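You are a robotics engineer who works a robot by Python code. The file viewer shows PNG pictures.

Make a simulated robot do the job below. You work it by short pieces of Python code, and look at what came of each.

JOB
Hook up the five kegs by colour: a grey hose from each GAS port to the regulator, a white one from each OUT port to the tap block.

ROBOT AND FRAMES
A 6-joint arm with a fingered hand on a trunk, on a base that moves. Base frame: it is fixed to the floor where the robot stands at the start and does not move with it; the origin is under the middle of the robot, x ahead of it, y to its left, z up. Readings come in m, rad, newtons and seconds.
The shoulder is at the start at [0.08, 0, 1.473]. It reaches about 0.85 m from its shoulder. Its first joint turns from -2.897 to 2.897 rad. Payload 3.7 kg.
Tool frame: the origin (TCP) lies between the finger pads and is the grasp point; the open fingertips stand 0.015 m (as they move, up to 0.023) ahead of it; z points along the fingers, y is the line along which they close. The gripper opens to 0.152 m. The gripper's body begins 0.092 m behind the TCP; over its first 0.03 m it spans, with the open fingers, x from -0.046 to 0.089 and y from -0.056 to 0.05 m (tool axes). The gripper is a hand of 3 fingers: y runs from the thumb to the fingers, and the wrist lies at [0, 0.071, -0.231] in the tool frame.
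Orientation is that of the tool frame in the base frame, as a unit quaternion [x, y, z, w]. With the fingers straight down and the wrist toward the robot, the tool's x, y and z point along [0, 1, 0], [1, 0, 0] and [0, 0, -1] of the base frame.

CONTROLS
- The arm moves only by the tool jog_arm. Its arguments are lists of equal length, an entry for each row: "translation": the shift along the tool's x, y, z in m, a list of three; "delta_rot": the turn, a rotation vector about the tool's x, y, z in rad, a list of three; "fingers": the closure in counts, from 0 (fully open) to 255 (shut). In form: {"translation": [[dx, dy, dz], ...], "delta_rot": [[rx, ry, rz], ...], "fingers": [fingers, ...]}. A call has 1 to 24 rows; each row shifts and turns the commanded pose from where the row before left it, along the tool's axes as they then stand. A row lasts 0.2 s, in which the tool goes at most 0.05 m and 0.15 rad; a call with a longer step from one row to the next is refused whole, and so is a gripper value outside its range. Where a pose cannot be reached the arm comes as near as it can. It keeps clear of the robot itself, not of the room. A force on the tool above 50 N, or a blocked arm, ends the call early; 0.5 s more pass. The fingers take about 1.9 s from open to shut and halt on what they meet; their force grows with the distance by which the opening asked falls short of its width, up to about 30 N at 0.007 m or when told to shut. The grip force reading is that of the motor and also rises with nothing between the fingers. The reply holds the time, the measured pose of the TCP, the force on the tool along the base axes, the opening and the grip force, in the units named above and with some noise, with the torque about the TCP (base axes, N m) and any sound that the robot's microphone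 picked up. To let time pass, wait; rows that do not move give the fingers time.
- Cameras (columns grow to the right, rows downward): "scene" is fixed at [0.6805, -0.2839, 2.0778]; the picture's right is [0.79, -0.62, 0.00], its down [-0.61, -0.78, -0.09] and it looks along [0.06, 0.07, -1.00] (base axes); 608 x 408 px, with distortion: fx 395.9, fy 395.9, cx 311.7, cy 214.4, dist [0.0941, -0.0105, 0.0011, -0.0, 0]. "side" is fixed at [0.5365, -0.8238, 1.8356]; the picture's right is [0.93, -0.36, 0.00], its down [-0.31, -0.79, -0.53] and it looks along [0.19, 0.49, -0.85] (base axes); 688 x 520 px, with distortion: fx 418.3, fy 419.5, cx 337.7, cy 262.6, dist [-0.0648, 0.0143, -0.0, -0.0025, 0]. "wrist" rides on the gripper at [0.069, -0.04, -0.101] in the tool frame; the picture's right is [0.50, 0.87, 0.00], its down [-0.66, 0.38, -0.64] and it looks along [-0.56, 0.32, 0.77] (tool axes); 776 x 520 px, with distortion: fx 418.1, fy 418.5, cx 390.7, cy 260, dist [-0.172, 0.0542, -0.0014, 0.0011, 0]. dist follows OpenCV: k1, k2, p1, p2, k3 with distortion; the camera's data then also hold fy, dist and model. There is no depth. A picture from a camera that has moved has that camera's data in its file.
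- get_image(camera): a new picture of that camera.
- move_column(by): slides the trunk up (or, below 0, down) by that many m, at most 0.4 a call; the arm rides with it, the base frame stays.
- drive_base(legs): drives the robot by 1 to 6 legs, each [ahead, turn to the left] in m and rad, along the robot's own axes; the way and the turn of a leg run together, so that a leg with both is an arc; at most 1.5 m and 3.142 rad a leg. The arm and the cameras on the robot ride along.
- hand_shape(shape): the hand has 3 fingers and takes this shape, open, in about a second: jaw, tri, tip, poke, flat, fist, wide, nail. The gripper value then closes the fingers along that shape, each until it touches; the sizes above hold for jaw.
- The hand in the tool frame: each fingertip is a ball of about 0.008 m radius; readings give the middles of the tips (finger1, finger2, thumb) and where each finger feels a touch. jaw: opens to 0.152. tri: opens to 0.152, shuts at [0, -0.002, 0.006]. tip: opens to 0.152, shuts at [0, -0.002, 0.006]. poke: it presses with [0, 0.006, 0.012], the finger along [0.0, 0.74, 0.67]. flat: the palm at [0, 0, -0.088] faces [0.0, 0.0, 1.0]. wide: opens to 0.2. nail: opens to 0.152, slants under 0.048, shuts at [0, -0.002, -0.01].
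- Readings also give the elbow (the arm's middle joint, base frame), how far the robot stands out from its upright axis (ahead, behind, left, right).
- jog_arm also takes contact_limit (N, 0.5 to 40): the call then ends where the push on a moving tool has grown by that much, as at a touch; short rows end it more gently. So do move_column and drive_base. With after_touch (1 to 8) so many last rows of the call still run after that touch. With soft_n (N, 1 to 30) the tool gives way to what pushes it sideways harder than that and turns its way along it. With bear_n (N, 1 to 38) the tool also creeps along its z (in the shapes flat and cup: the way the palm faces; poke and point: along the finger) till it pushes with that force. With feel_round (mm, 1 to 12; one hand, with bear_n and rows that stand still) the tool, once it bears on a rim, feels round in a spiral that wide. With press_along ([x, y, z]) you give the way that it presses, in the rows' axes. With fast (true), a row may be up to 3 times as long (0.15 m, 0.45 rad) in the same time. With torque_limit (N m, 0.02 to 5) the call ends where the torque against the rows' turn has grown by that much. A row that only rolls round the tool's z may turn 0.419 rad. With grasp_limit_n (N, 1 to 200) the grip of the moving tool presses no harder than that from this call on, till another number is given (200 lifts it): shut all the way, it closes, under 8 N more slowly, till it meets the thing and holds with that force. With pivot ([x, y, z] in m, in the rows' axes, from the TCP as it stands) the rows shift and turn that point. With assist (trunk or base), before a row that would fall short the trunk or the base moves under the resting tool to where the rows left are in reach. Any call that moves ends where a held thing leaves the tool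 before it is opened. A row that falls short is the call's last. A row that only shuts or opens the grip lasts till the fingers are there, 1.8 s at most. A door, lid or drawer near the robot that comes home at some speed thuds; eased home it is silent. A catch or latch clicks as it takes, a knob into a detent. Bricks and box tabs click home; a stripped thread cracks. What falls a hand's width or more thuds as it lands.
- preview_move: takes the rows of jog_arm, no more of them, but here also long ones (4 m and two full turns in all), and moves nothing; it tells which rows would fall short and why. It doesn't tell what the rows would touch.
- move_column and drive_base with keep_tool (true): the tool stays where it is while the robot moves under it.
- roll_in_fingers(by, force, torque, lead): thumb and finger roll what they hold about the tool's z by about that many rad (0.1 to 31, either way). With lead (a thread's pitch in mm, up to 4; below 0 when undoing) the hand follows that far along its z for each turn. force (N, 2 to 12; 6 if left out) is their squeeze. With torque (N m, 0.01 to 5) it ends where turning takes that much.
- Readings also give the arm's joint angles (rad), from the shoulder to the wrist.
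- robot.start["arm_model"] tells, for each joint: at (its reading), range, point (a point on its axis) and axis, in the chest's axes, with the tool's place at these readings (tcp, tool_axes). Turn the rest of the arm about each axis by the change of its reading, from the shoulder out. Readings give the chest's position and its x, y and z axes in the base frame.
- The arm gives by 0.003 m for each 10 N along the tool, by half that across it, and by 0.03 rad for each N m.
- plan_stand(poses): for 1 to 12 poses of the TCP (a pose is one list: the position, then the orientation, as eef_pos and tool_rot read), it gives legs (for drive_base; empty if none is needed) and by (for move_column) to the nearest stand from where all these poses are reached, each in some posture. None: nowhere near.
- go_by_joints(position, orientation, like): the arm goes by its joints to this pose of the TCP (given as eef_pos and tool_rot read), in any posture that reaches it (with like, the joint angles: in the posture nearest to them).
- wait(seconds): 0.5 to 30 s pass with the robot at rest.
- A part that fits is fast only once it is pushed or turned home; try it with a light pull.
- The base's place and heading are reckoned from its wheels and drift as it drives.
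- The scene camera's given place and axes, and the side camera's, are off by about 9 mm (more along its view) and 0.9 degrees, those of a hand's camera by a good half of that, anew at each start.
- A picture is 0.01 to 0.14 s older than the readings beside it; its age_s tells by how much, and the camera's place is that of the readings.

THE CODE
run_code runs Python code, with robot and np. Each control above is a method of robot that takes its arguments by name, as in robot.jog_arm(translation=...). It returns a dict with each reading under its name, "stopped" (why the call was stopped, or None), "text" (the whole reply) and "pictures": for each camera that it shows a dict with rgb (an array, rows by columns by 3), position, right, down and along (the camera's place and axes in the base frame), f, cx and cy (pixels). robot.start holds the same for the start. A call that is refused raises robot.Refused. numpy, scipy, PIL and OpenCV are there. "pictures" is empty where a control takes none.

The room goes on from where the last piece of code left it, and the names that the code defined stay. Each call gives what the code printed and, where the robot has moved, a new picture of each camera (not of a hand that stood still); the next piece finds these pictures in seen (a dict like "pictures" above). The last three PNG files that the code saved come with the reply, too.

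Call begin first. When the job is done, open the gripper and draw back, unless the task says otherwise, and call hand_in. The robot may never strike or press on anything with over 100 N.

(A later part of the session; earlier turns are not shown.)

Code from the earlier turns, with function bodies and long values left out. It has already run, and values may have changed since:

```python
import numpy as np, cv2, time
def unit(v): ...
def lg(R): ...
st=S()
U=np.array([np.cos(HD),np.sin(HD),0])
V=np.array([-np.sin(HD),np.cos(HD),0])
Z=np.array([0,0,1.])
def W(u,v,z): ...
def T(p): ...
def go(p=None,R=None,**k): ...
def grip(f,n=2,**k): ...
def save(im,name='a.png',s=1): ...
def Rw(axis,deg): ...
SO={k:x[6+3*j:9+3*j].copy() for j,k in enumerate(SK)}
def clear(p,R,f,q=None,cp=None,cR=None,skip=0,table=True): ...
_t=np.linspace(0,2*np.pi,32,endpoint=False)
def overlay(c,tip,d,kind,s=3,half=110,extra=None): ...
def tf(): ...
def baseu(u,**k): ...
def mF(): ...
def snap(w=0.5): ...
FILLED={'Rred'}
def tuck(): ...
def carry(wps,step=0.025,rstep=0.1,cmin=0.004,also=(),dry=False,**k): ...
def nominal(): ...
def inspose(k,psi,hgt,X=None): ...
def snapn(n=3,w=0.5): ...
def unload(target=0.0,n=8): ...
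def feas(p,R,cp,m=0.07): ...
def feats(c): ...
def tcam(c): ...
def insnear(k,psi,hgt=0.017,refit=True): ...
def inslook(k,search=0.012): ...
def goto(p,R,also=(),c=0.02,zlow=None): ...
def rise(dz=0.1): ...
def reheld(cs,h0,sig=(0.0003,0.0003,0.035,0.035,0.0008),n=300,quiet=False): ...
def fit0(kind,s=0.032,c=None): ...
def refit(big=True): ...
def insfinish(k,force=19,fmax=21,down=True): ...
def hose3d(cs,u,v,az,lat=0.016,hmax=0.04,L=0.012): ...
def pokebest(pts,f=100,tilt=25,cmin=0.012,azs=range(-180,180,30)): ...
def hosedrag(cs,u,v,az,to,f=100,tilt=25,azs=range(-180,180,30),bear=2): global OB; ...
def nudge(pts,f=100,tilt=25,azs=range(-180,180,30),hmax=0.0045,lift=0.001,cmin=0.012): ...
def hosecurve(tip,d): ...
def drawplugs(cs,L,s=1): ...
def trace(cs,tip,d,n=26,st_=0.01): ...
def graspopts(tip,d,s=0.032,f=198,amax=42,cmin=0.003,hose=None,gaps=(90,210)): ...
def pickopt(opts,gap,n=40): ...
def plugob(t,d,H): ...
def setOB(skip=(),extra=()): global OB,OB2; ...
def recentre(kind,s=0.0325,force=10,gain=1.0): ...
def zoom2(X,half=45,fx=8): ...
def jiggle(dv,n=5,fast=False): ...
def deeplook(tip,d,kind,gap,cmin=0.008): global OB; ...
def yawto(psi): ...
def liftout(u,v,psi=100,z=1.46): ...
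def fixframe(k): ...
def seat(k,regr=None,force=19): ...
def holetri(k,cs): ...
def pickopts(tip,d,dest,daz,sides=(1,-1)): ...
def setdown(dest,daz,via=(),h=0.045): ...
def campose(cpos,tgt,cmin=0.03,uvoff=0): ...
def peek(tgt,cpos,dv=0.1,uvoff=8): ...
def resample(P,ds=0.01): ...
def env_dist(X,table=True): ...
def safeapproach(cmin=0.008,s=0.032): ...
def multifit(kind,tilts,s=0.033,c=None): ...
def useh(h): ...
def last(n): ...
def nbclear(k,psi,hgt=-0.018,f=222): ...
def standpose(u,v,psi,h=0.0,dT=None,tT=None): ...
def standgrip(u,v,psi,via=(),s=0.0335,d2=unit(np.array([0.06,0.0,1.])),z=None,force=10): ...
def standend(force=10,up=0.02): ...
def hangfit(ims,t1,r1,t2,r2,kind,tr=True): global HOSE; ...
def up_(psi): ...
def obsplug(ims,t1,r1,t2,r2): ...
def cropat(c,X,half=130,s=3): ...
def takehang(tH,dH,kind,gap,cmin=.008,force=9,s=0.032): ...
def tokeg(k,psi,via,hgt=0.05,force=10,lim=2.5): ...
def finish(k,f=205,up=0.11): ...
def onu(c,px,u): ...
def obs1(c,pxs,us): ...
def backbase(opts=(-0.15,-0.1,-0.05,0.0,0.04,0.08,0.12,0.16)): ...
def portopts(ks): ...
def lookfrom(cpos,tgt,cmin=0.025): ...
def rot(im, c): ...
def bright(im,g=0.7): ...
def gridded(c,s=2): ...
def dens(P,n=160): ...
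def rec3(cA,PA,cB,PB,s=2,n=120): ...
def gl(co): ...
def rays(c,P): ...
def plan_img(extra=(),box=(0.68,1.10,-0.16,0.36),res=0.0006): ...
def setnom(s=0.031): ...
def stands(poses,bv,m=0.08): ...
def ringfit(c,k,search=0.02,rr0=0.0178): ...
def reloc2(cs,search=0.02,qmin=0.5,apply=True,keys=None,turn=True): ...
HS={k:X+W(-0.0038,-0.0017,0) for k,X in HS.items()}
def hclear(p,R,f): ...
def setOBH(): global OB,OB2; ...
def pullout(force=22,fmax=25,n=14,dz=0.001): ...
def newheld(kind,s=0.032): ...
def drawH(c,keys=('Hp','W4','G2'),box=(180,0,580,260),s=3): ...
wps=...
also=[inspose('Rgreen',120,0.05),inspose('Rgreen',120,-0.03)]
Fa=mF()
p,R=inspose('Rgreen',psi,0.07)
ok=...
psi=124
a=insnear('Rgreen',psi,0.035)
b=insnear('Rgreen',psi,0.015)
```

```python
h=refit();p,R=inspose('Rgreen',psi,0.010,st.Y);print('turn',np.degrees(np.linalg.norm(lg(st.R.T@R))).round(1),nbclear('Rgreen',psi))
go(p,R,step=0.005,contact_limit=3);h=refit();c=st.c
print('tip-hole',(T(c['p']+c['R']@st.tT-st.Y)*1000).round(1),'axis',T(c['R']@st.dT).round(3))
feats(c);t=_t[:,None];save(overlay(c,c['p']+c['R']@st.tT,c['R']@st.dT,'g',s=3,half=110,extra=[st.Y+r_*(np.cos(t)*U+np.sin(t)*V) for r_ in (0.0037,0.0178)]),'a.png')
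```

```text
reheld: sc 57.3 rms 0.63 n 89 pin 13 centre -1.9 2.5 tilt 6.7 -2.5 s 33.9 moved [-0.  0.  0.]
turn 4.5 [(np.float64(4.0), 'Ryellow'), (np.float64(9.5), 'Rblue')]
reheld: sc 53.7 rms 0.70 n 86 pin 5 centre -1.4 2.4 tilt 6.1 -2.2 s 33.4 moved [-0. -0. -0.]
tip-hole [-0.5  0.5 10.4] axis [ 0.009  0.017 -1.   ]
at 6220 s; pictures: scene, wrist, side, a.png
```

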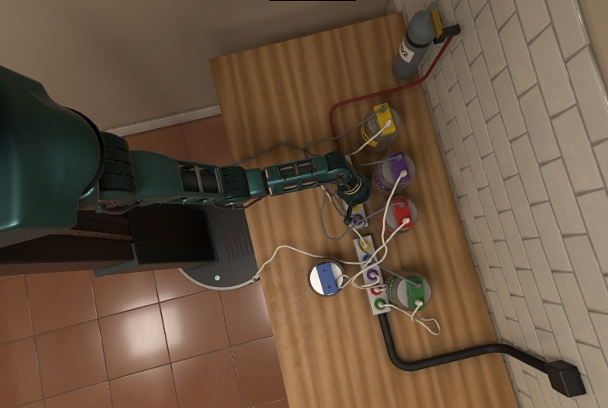

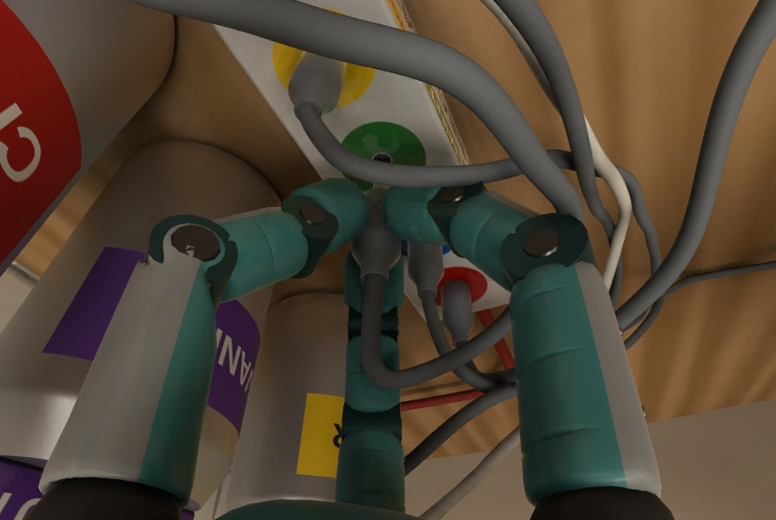

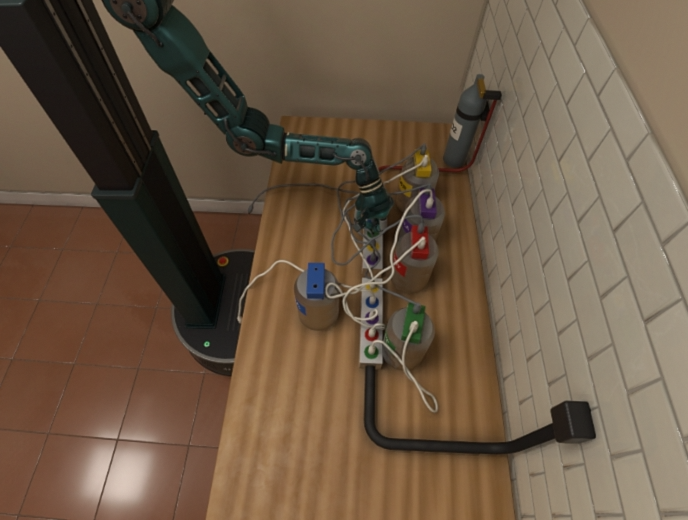

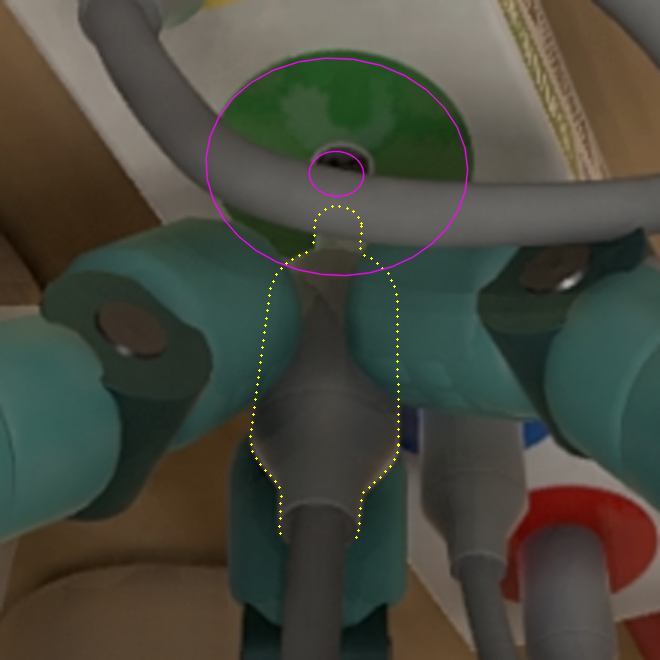

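```python
c=snapn(3);Yr,q=ringfit(c,'Rgreen',0.004);print((T(Yr-st.Y)*1000).round(1),q)
if np.linalg.norm(Yr-st.Y)<0.0025: st.Y=0.65*Yr+0.35*st.Y
ok=seat('Rgreen');print('seated',ok)
c=snapn(2);feats(c);save(overlay(c,st.Y-0.016*Z,-Z,'g',s=3,half=130),'b.png')
```

```text
[-1.  -0.7  0. ] 0.39829963
left [-0.1 -0.3 -0.7]
STOPPED: stopped in row 6: the force on the tool changed by as much as was asked; th
tip-hole [ 0.4 -0.3 -2.4] F [ 0.2  0.5 -0.5] touch [[6.1, 5.3, 5.6], [-8.6, 5.1, 6.8], [-1.3, -4.7, 7.1]]
2.4:1(1) 3.4:3(1) 5.0:5(2) 6.8:3(1) 7.3:4(2) 8.8:4(1) 11.0:4(1)
tip-hole [  1.2   0.6 -10.3] F [0.2 0.9 3.6] touch [[6.5, 5.0, 5.9], [-8.6, 4.7, 7.9], [-0.6, -5.3, 5.7]]
  unload depth 10.3 F [0.9 0.8 0.8]
tip-hole [  1.    0.3 -10.1] F [-0.3 -0.8 -0.5] touch [[5.3, 3.2, 7.3], [-9.1, 7.2, 5.3], [-1.8, -6.5, 7.4]]
  >> heard: snap
10.6:1(0) 11.2:3(0) 12.6:5(1) 12.8:7(2) 13.1:9(2) 13.8:10(2) 14.6:12(2) 15.8:13(2) 15.8:15(3) 19.4:11(2) 19.5:14(3) 19.9:17(2)
tip-hole [  0.6  -1.3 -20. ] F [-2.4 -1.1 16.9] touch [[4.4, 3.2, 6.1], [-8.8, 5.5, 4.7], [-2.8, -5.8, 5.5]]
seated True
at 6252 s; pictures: scene, wrist, side, b.png
```

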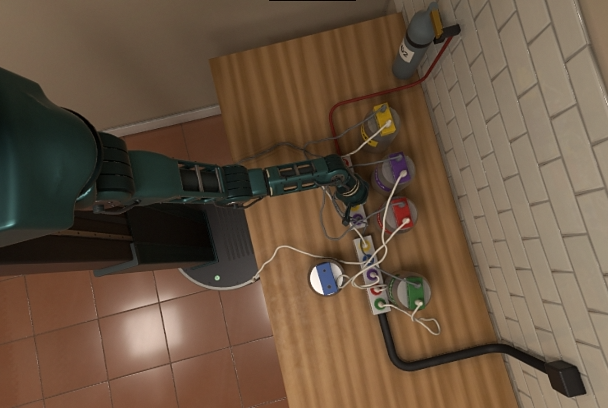

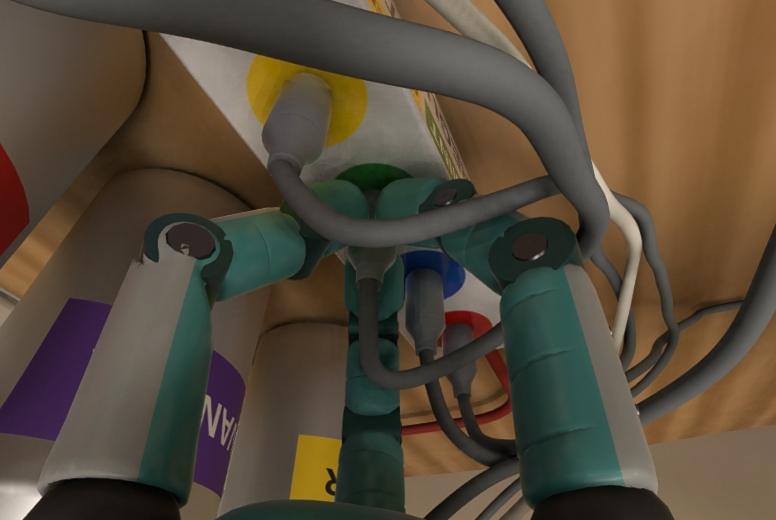

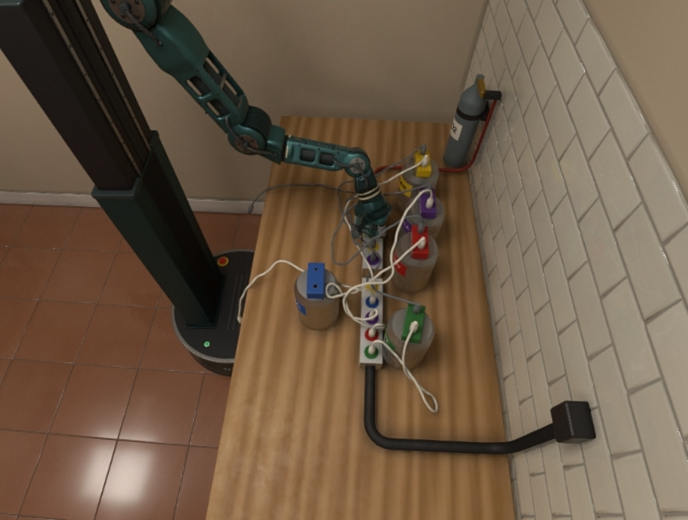

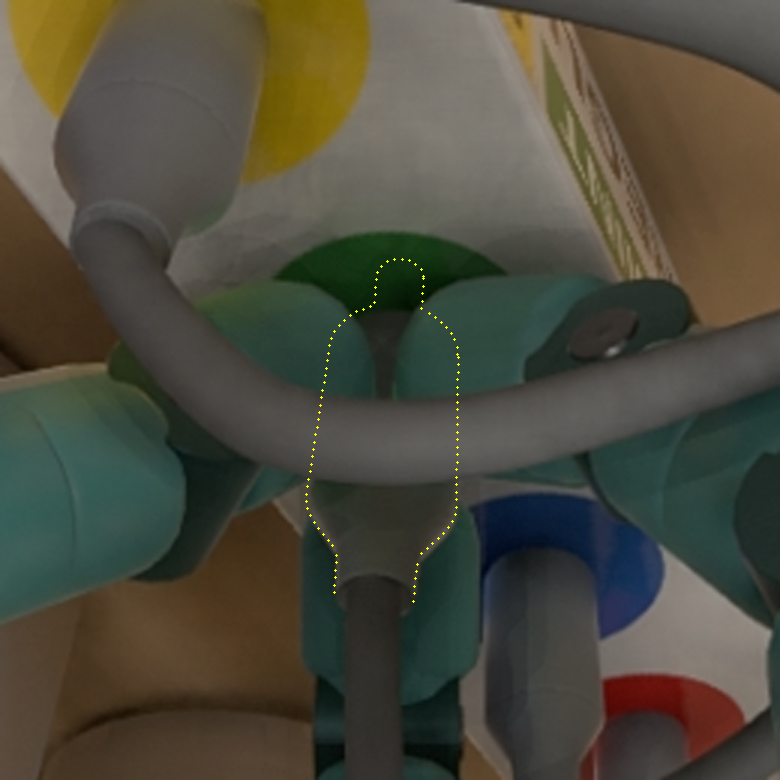

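```python
fixframe('Rgreen')
a=unload(0);b=unload(-4.5,6);unload(0,5)
grip(215,3,grasp_limit_n=200)
r=go(st.p+0.035*unit(Z-st.R[:,2]),step=0.006,contact_limit=3.5);print(r['stopped'],mF())
if not r['stopped']: r=go(st.p+0.07*Z,step=0.008,contact_limit=3.5);print(r['stopped'],mF())
if a[1]-b[1]<3.5 and b[0]<-3.3: FILLED.add('Rgreen')
c=snapn(2);print(len(FILLED))
```

```text
unload depth 18.7 F [ 1.2 -0.1  0.6]
  unload depth 16.6 F [ 0.3 -1.3 -4.6]
  unload depth 16.7 F [ 0.1 -0.9 -0.6]
None [-0.2952  0.4158 -1.    ]
None [ 0.0425 -1.0762  0.3   ]
18
at 6273 s; pictures: scene, wrist, side
```

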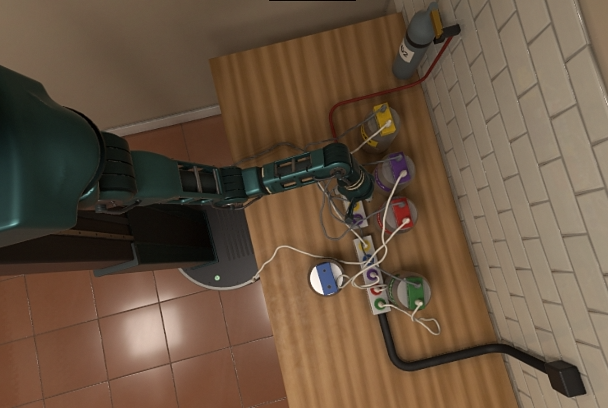

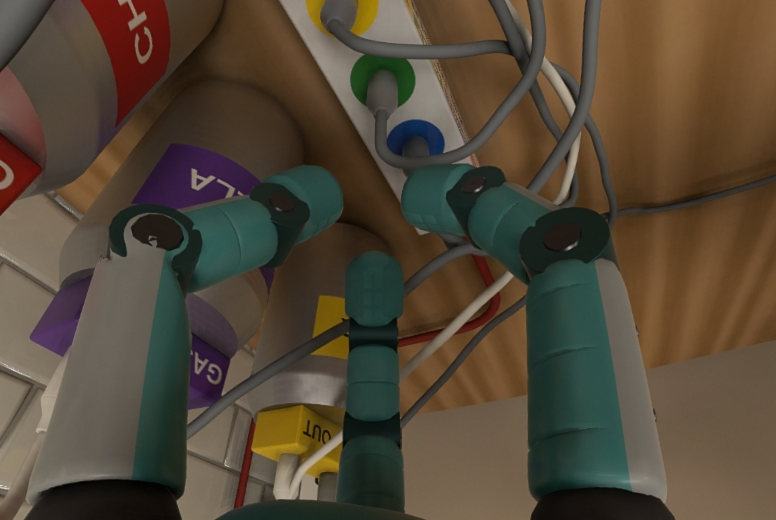

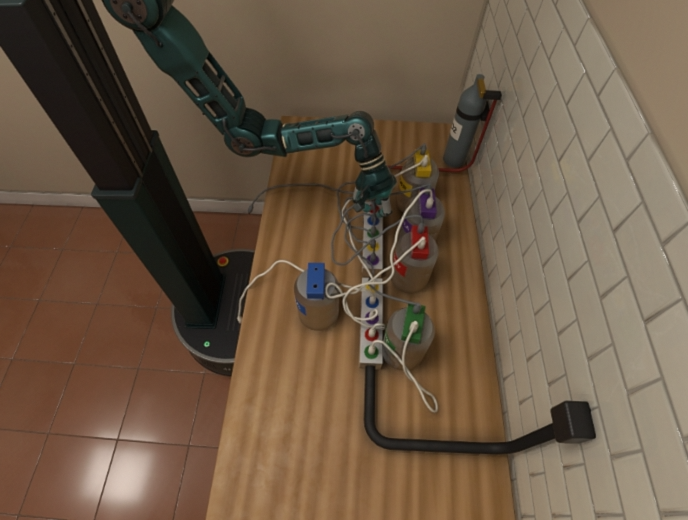

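```python
r=go(st.p+W(-0.01,0,0.07),step=0.015,contact_limit=3.5)
HS['Hp']=np.linspace(W(0.87,0.15,0.93),SO['G1']+0.04*Z,40);setOBH()
p_,R_=st.p.copy(),st.R.copy()
goto(W(0.80,0.22,1.10),Rw(V,-20)@st.R,c=0.015);grip(0,3)
tg=W(0.84,0.23,0.86)
v5=lookfrom(W(0.74,0.23,1.16),tg)
v6=lookfrom(W(0.58,0.22,1.0),tg)
v7=lookfrom(W(0.64,0.34,1.08),tg)
save(bright(rot(cropat(v5,tg,half=230,s=2.5),v5)),'a.png')
save(bright(rot(cropat(v6,tg,half=230,s=2.5),v6)),'b.png')
save(bright(rot(cropat(v7,tg,half=230,s=2.5),v7)),'c.png')
```

```text
stand -> [0.245 0.237 1.471]
at 6293 s; pictures: scene, wrist, side, a.png, b.png, c.png
```

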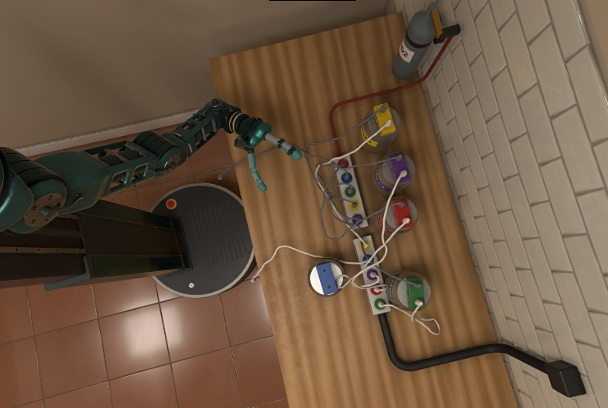

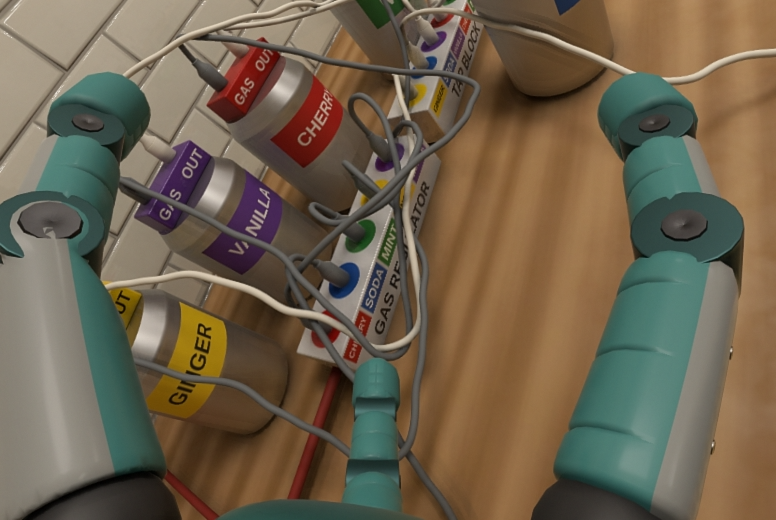

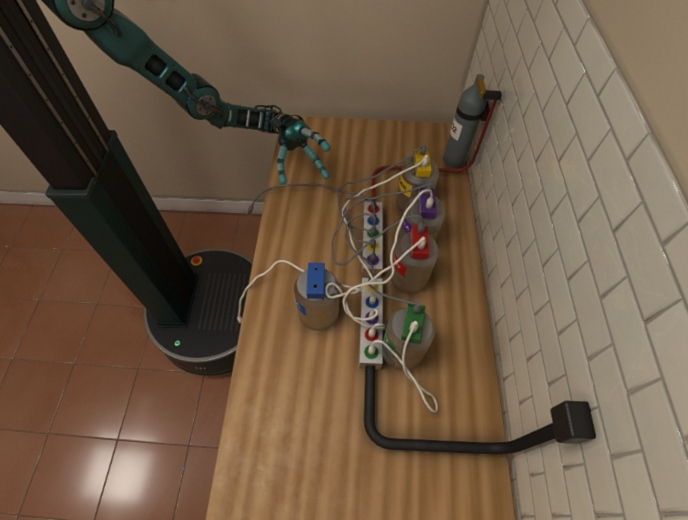

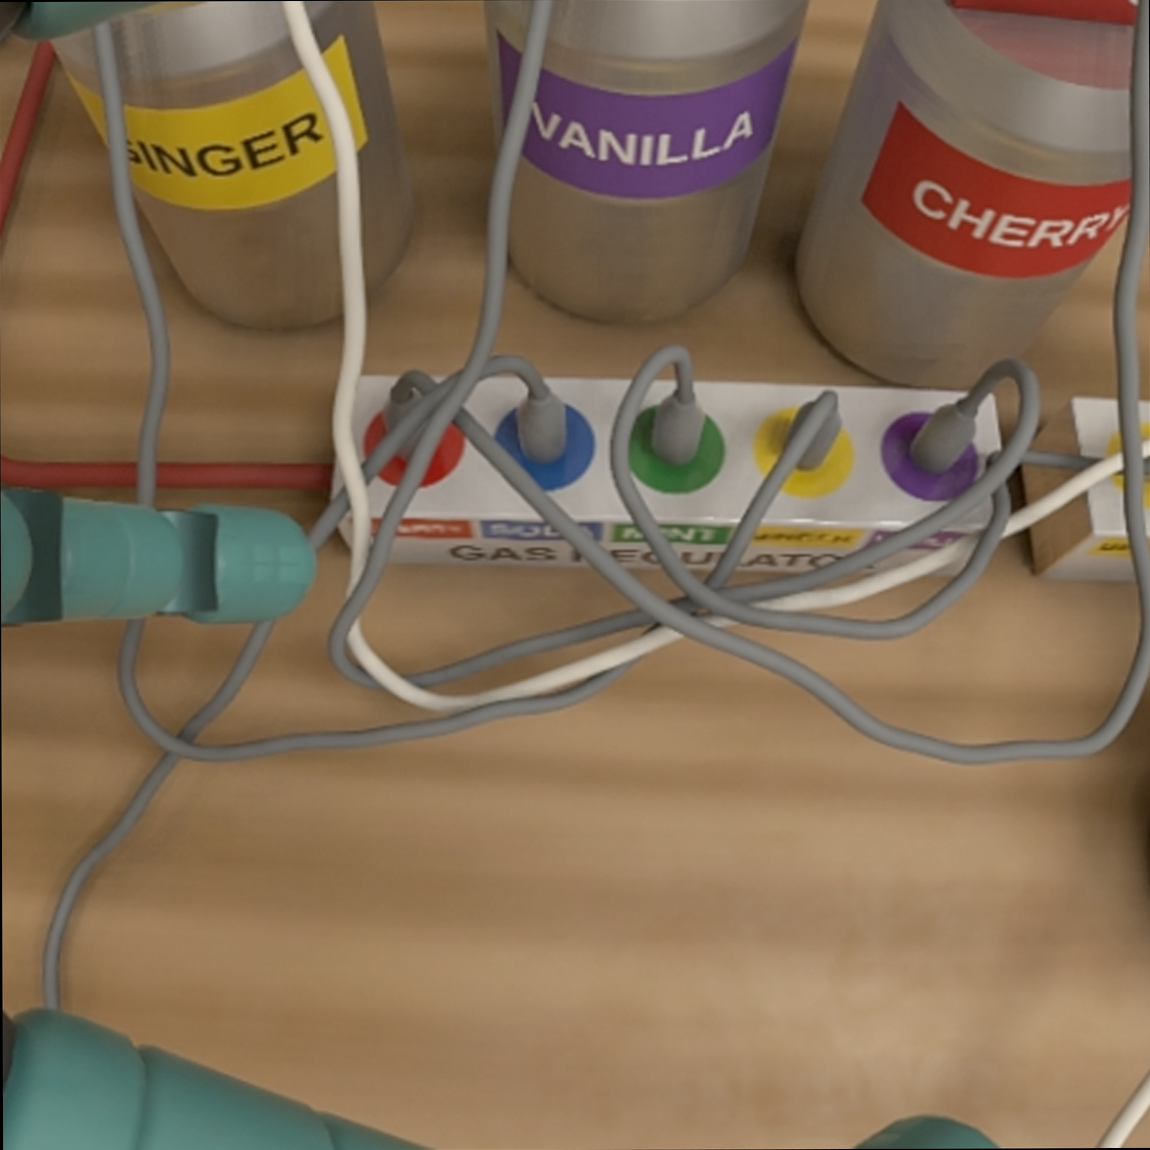

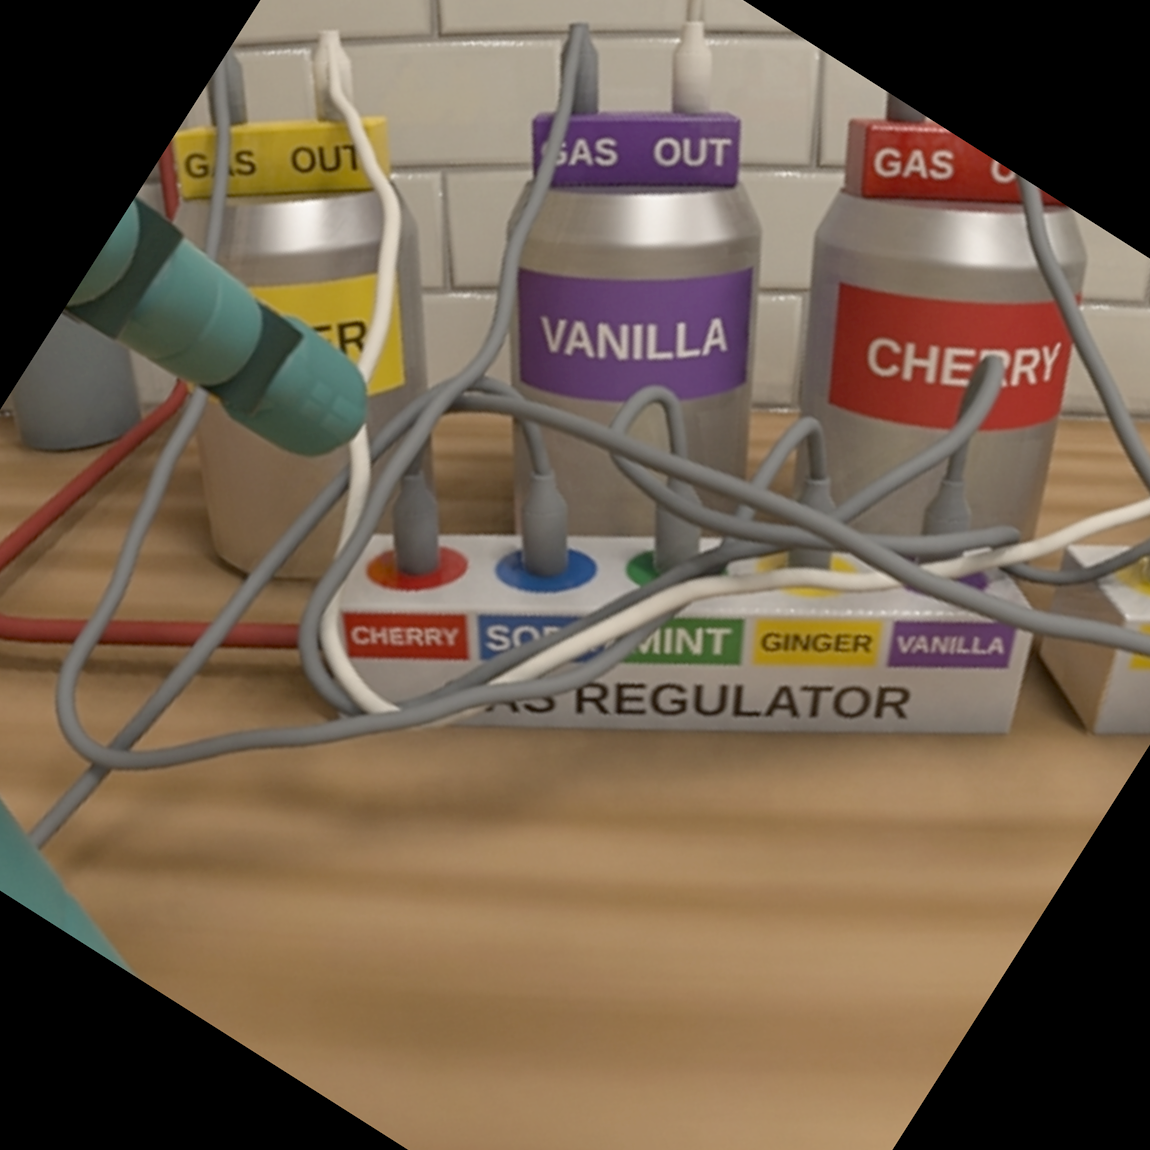

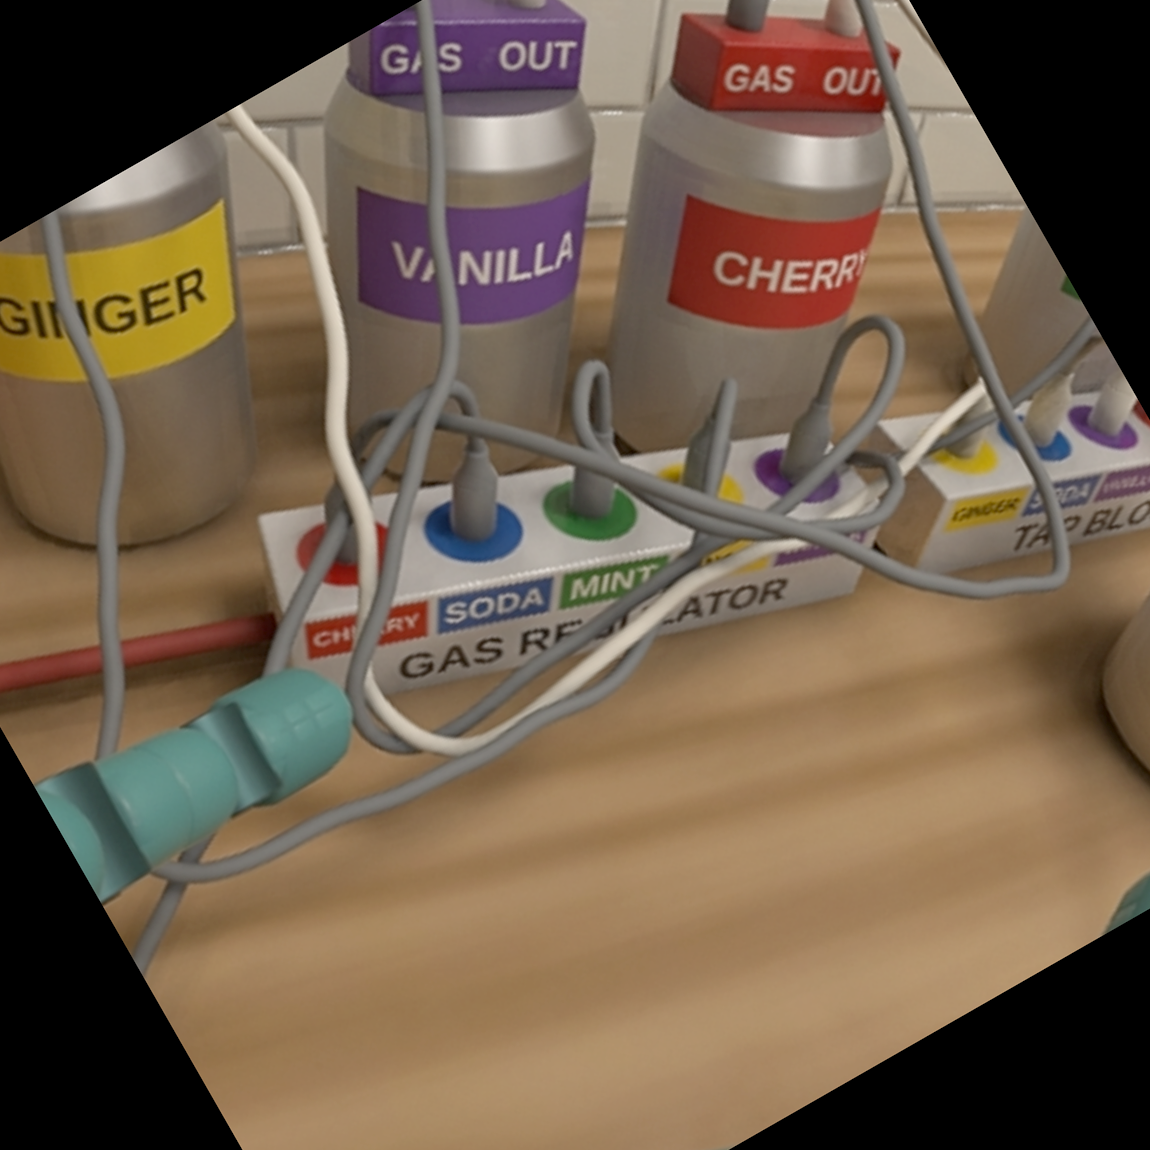

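```python
reloc2([v5,v7],search=0.012)
rise(0.05);tuck();baseu(0.0)
ims=list(peek(W(0.50,0.39,0.69),W(0.26,0.34,0.82)))
save(np.hstack([c['rgb'] for c in ims]),'a.png')
```

```text
reloc n 4 of 4 shift [-0.8 -1.6  0. ] turn 0.26 deg res 0.2
   [('Rgreen', [-0.5, -0.0]), ('Rpurple', [-0.0, -0.0]), ('Rblue', [0.1, 0.0]), ('Rgreen', [0.3, 0.0])]
at 6307 s; pictures: scene, wrist, side, a.png
```

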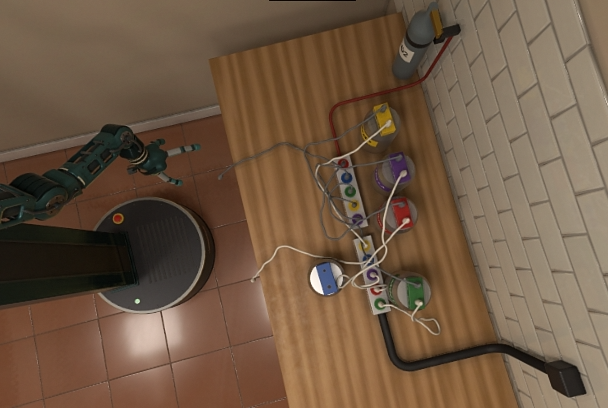

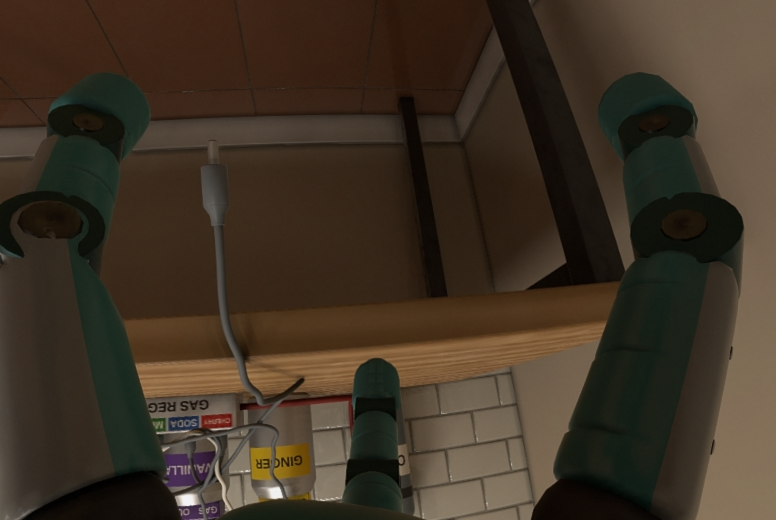

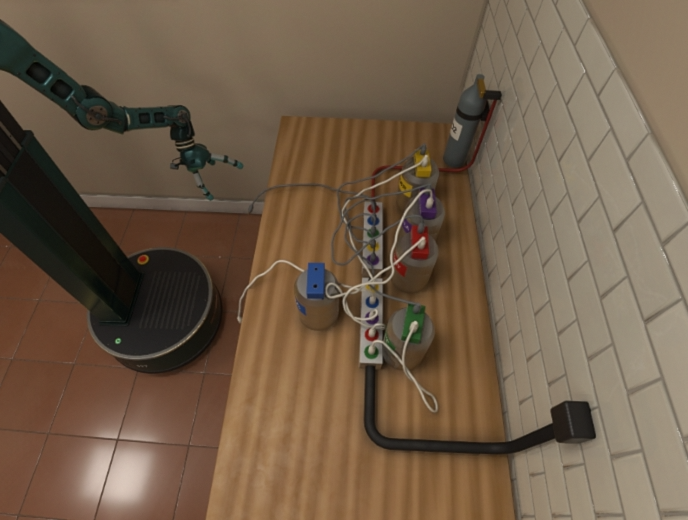

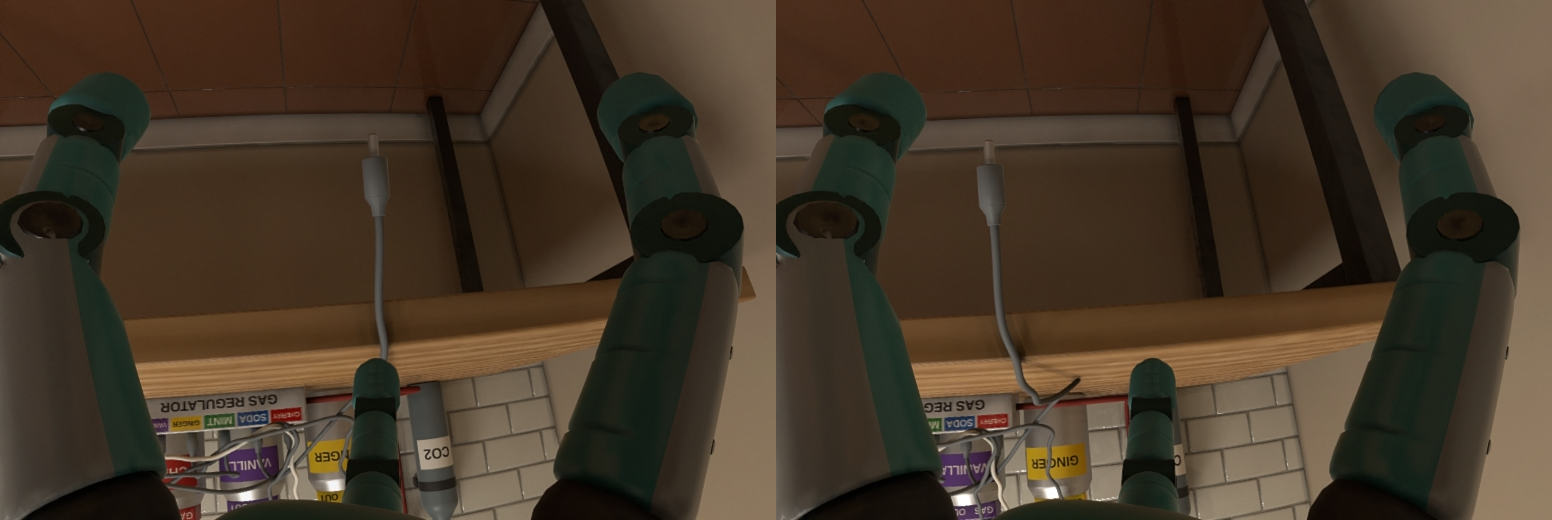

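```python
TAILS=[0.0]
setOB()
tH,dH=hangfit(ims,(372,134),(378,215),(212,141),(218,225),'g')
print(T(tH),T(dH))
G=graspopts(tH,dH,cmin=.008);print(len(G));o=pickopt(G,90)
if o is not None: takehang(tH,dH,'g',90)
```

```text
tri [0.476 0.381 0.659] 0.0006 0.0006 len 0.051
fit score 0.84 rms 0.31 n 191 tip [0.4757 0.3813 0.6598] az -179.1 el -67.3 moved [-0.2  0.6  0.4]
[0.4757 0.3813 0.6598] [-0.3855 -0.0062 -0.9227]
358
gap 90 a 15 ro 0 gapaz 3 clr 9.2 other 50.0 stand [0.36 0.24 1.47] q [-0.75  0.09  0.61  0.53 -1.41  0.44]
gap 90 a 15 ro 0 gapaz 3 clr 9.2 other 50.0 stand [0.36 0.24 1.47] q [-0.75  0.09  0.61  0.53 -1.41  0.44]
  stand -> [0.235 0.232 1.422]
fit score 0.53 rms 0.41 n 231 tip [0.4715 0.3805 0.6579] az -175.3 el -68.4 moved [-4.1 -0.8 -2. ]
direct clearance 20.7
a 15 ro 0 clr 14.2
  f 255 r [14.8 13.4 14.1] z [5.8 5.8 6.2] open 0.0134 gf 4.5 touch [[0.0066, 0.0038, 0.0041], [-0.007, 0.0024, 0.0049], [-0.0017, -0.0079, 0.0068]] F [-0.  -0.1  0.1]
cage centre [ 0.3 -0.2] R 8.2 gaps [132. 123. 104.] gf 8.9
grasp True
reheld: sc 63.0 rms 0.48 n 125 pin 26 centre 0.3 0.1 tilt 1.2 -11.3 s 29.2 moved [ 0. -0. -0.]
cage centre [-0.7 -1.5] R 7.7 gaps [112. 117. 130.] gf 6.8
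reheld: sc 57.8 rms 0.43 n 120 pin 26 centre -1.3 -1.3 tilt 1.5 -11.0 s 32.9 moved [-0.  0.  0.]
  f 255 r [12.2 13.7 15.4] z [6.2 7.1 5.4] open 0.0116 gf 6.1 touch [[0.0061, 0.0015, 0.0044], [-0.0075, 0.0038, 0.0061], [-0.0003, -0.0095, 0.007]] F [-0.  -0.  -0.7]
at 6351 s; pictures: scene, wrist, side, a.png, b.png
```

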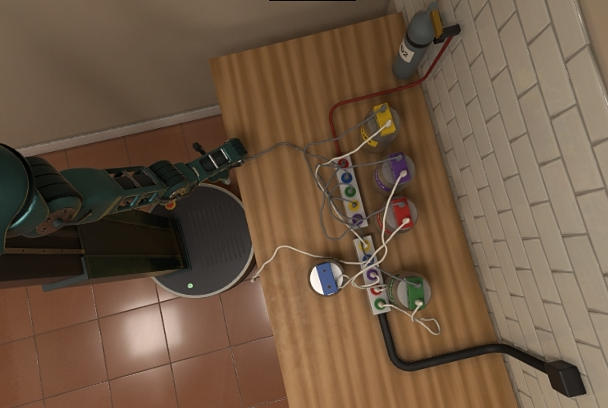

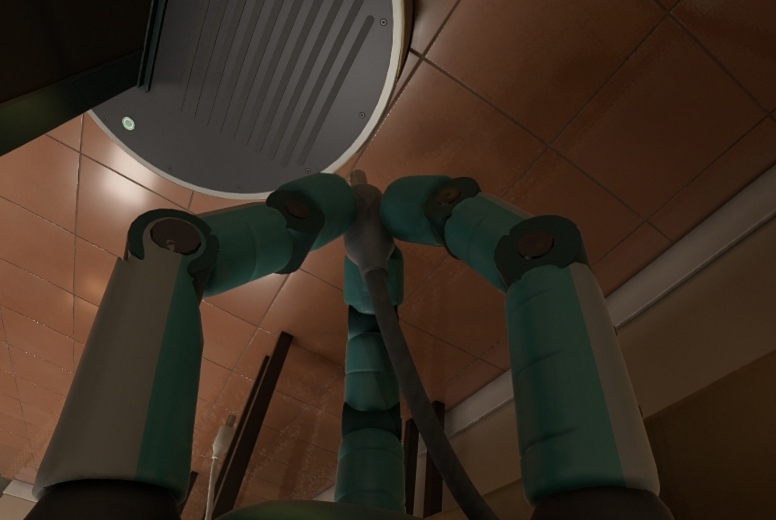

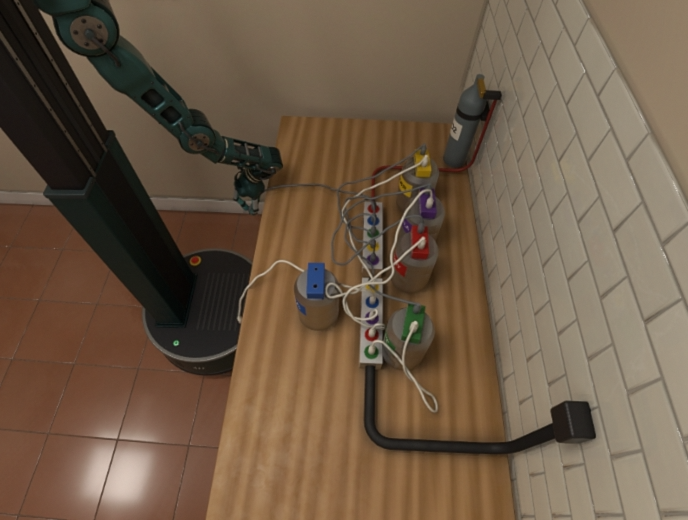

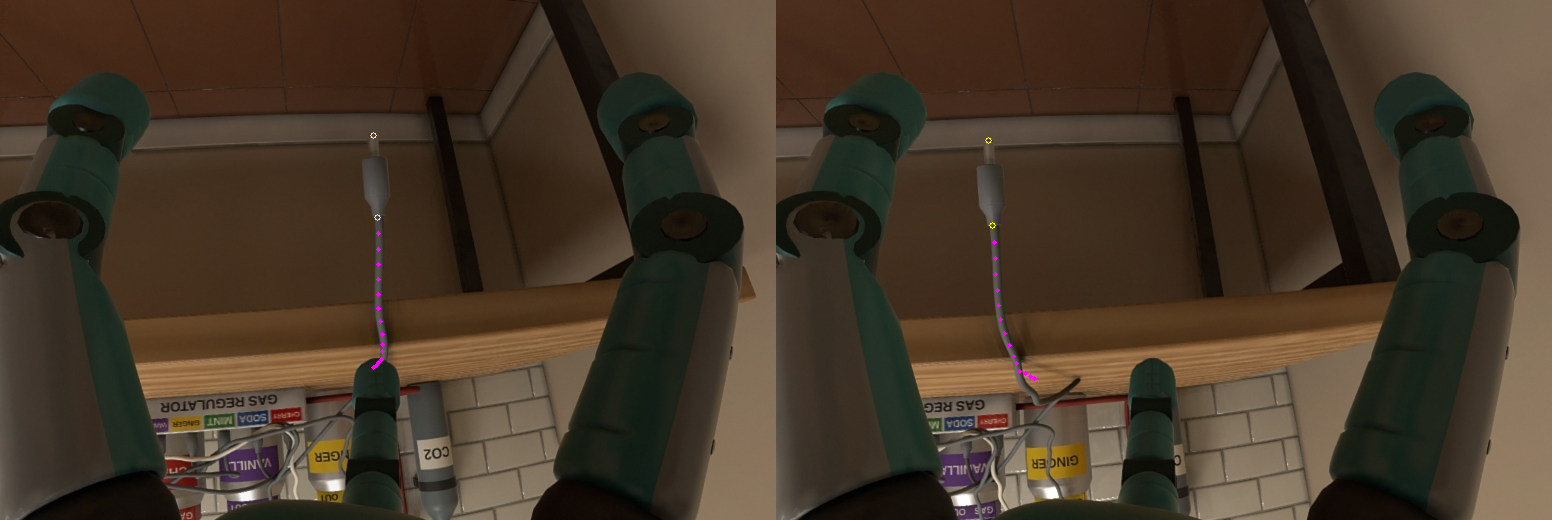

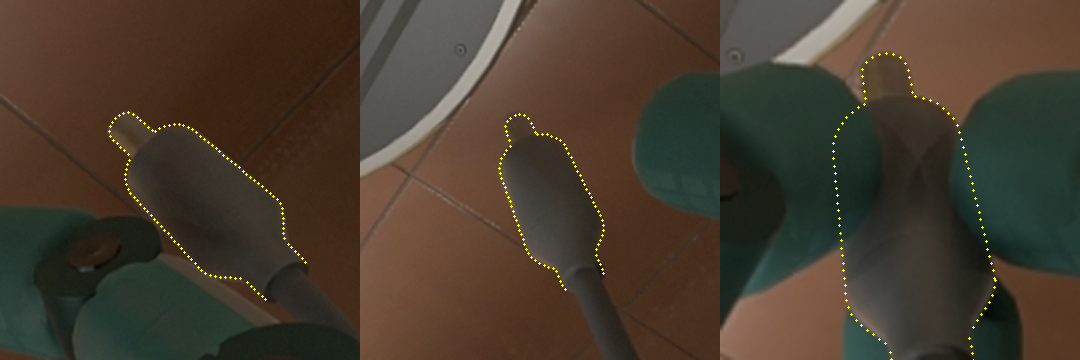

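```python
HOSE=None
grip(255,3,grasp_limit_n=11);snap();tf()
for psi in (50,60,70,80,90,100):
    print(psi,stands([inspose('B1',psi,h_) for h_ in (0.04,-0.025)],0.235)[:2],'clr %.0f'%(1000*clear(*inspose('B1',psi,-0.016),222)[0]))
print(T(st.p),T(st.R[:,2]))
ok=carry([(W(0.46,0.385,0.72),st.R),(W(0.46,0.385,0.82),st.R)])
print(ok,T(st.p),mF(),yawto(70));h=refit()
backbase()
```

```text
f 255 r [12.2 14.  15.4] z [6.2 6.8 5.4] open 0.012 gf 7.7 touch [[0.0069, 0.0023, 0.0049], [-0.007, 0.0027, 0.0061], [-0.0001, -0.009, 0.0075]] F [-0.1  0.3 -0.2]
50 [(0.13, 0.2, 1.47), (0.12, 0.16, 1.42)] clr 3
60 [(0.2, 0.2, 1.47), (0.2, 0.16, 1.42)] clr 3
70 [(0.27, 0.2, 1.47), (0.26, 0.16, 1.42)] clr 3
80 [(0.34, 0.2, 1.47), (0.32, 0.16, 1.42)] clr 3
90 [(0.4, 0.2, 1.47), (0.38, 0.16, 1.42)] clr 3
100 [(0.46, 0.2, 1.47), (0.44, 0.16, 1.42)] clr 3
[0.4855 0.382  0.693 ] [-0.1124 -0.0314 -0.9932]
Traceback (most recent call last):
  File "code497", line 6, in <module>
    ok=carry([(W(0.46,0.385,0.72),st.R),(W(0.46,0.385,0.82),st.R)])
Exception: carry out of reach at 5 of 6: [0.46  0.385 0.82 ] [-0.5588 -0.0221  1.5813  0.4992 -2.227   0.7644]
at 6352 s; pictures: scene, wrist, side
```

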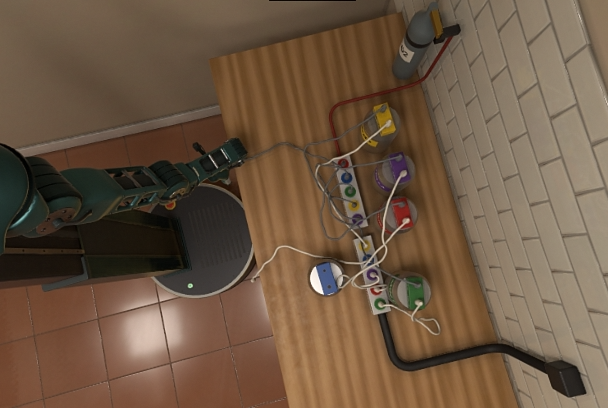

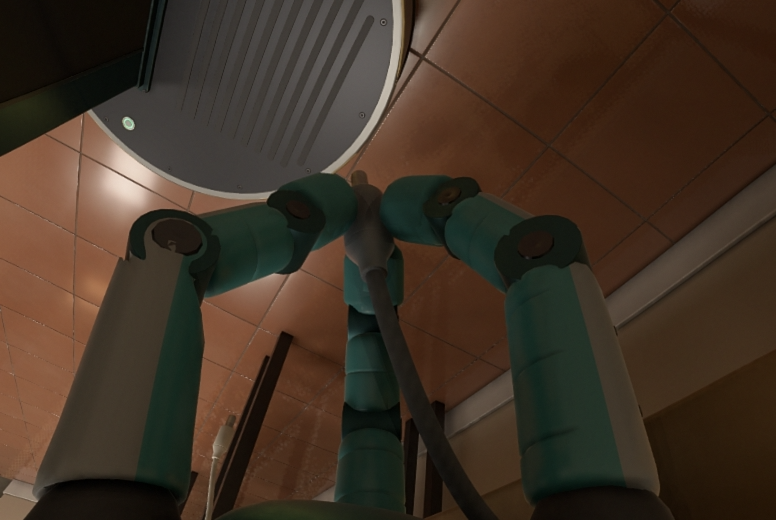

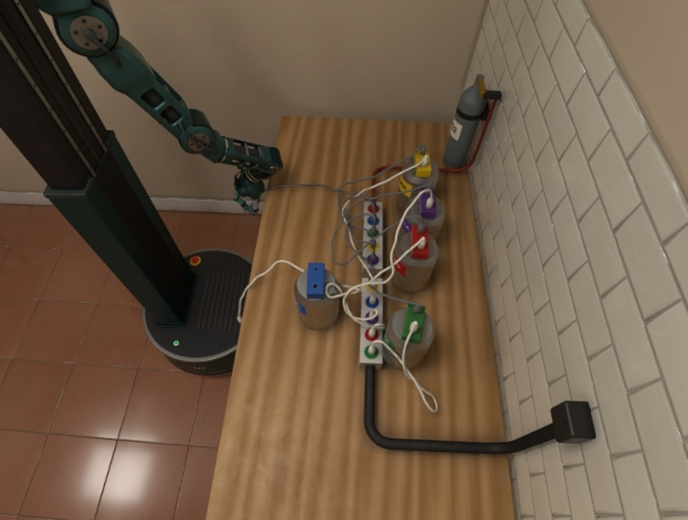

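```python
R0=st.R.copy();Fa=mF()
ok=carry([(W(0.478,0.382,0.74),Rw(V,-12)@R0),(W(0.485,0.38,0.80),Rw(V,-24)@R0),(W(0.50,0.375,0.84),Rw(V,-30)@R0)],contact_limit=3)
print(ok,T(st.p),T(st.cp),mF()-Fa,st.q.round(2));h=refit()
nominal();backbase();print(yawto(70),T(st.R[:,2]))
```

```text
stand -> [0.398 0.237 1.472]
True [0.5027 0.3738 0.8397] [0.3985 0.2367 1.4717] [-0.0013 -0.4386 -0.08  ] [-1.57 -0.44  1.88  0.29 -1.46  1.58]
reheld: sc 49.6 rms 0.60 n 101 pin 21 centre -1.0 -0.6 tilt 0.8 -12.3 s 33.4 moved [-0.1  0.  -0. ]
base [0.398 0.237 1.472]
70 [ 0.4021 -0.0295 -0.9151]
at 6366 s; pictures: scene, wrist, side
```

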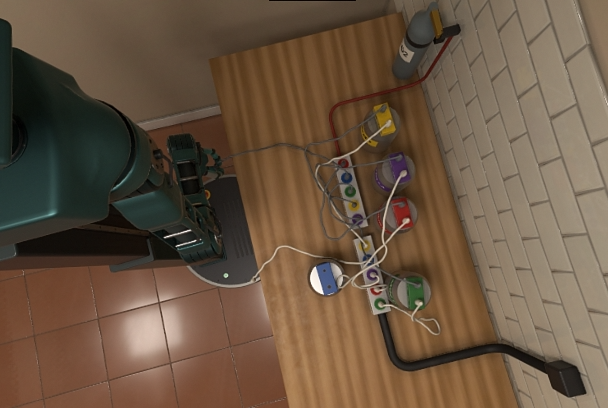

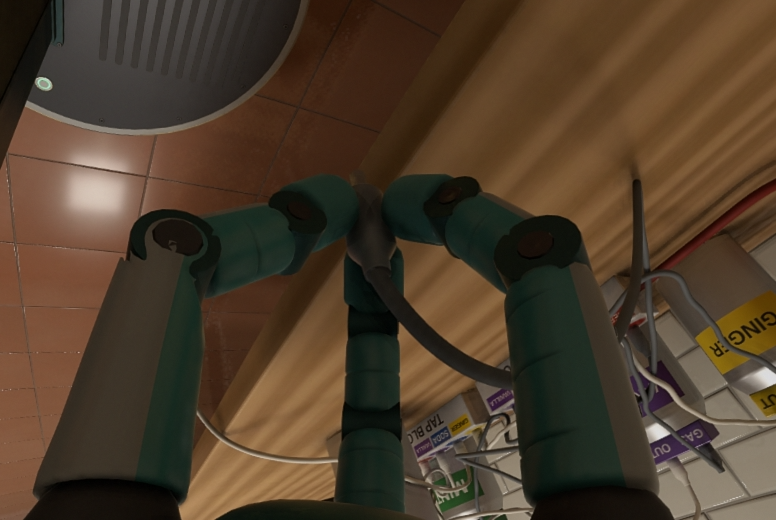

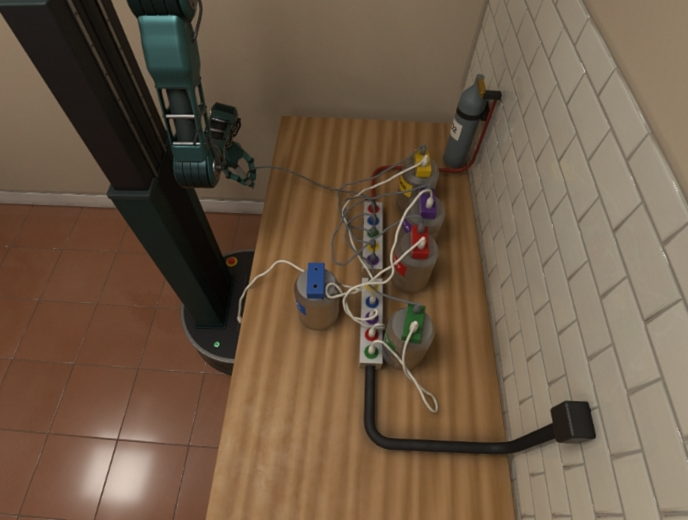

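```python
Rc=st.R.copy()
for P_ in [(0.50,0.375,0.84),(0.56,0.37,0.85),(0.60,0.36,0.86),(0.64,0.34,0.88)]:
  for tl in (0,12):
    R=Rw(V,-tl)@Rc
    print(P_,tl,[ (None if (q:=feas(W(*P_),R,st.cp+(u-T(st.cp)[0])*U,0.05)) is None else round(float(q[4]),2)) for u in (0.4,0.35,0.3,0.25,0.2,0.15,0.1,0.05,0.0)],'clr %.0f'%(1000*clear(W(*P_),R,255)[0]))
```

```text
(0.5, 0.375, 0.84) 0 [-1.45, None, None, None, -1.75, -1.77, -1.75, -1.71, -1.61] clr 62
(0.5, 0.375, 0.84) 12 [None, -1.42, None, None, None, -1.54, -1.54, -1.52, -1.46] clr 62
(0.56, 0.37, 0.85) 0 [None, None, None, -1.8, -1.81, -1.79, -1.74, -1.64, None] clr 52
(0.56, 0.37, 0.85) 12 [-1.45, None, None, None, -1.58, -1.58, -1.56, -1.5, -1.38] clr 51
(0.6, 0.36, 0.86) 0 [None, None, None, -1.85, -1.84, -1.8, -1.72, -1.56, None] clr 62
(0.6, 0.36, 0.86) 12 [None, None, None, None, -1.62, -1.61, -1.56, -1.47, -1.27] clr 61
(0.64, 0.34, 0.88) 0 [None, None, -1.93, -1.93, -1.9, -1.84, -1.73, None, None] clr 82
(0.64, 0.34, 0.88) 12 [None, None, None, -1.7, -1.69, -1.66, -1.59, -1.47, None] clr 81
at 6366 s; pictures: none, as the robot has not moved
```

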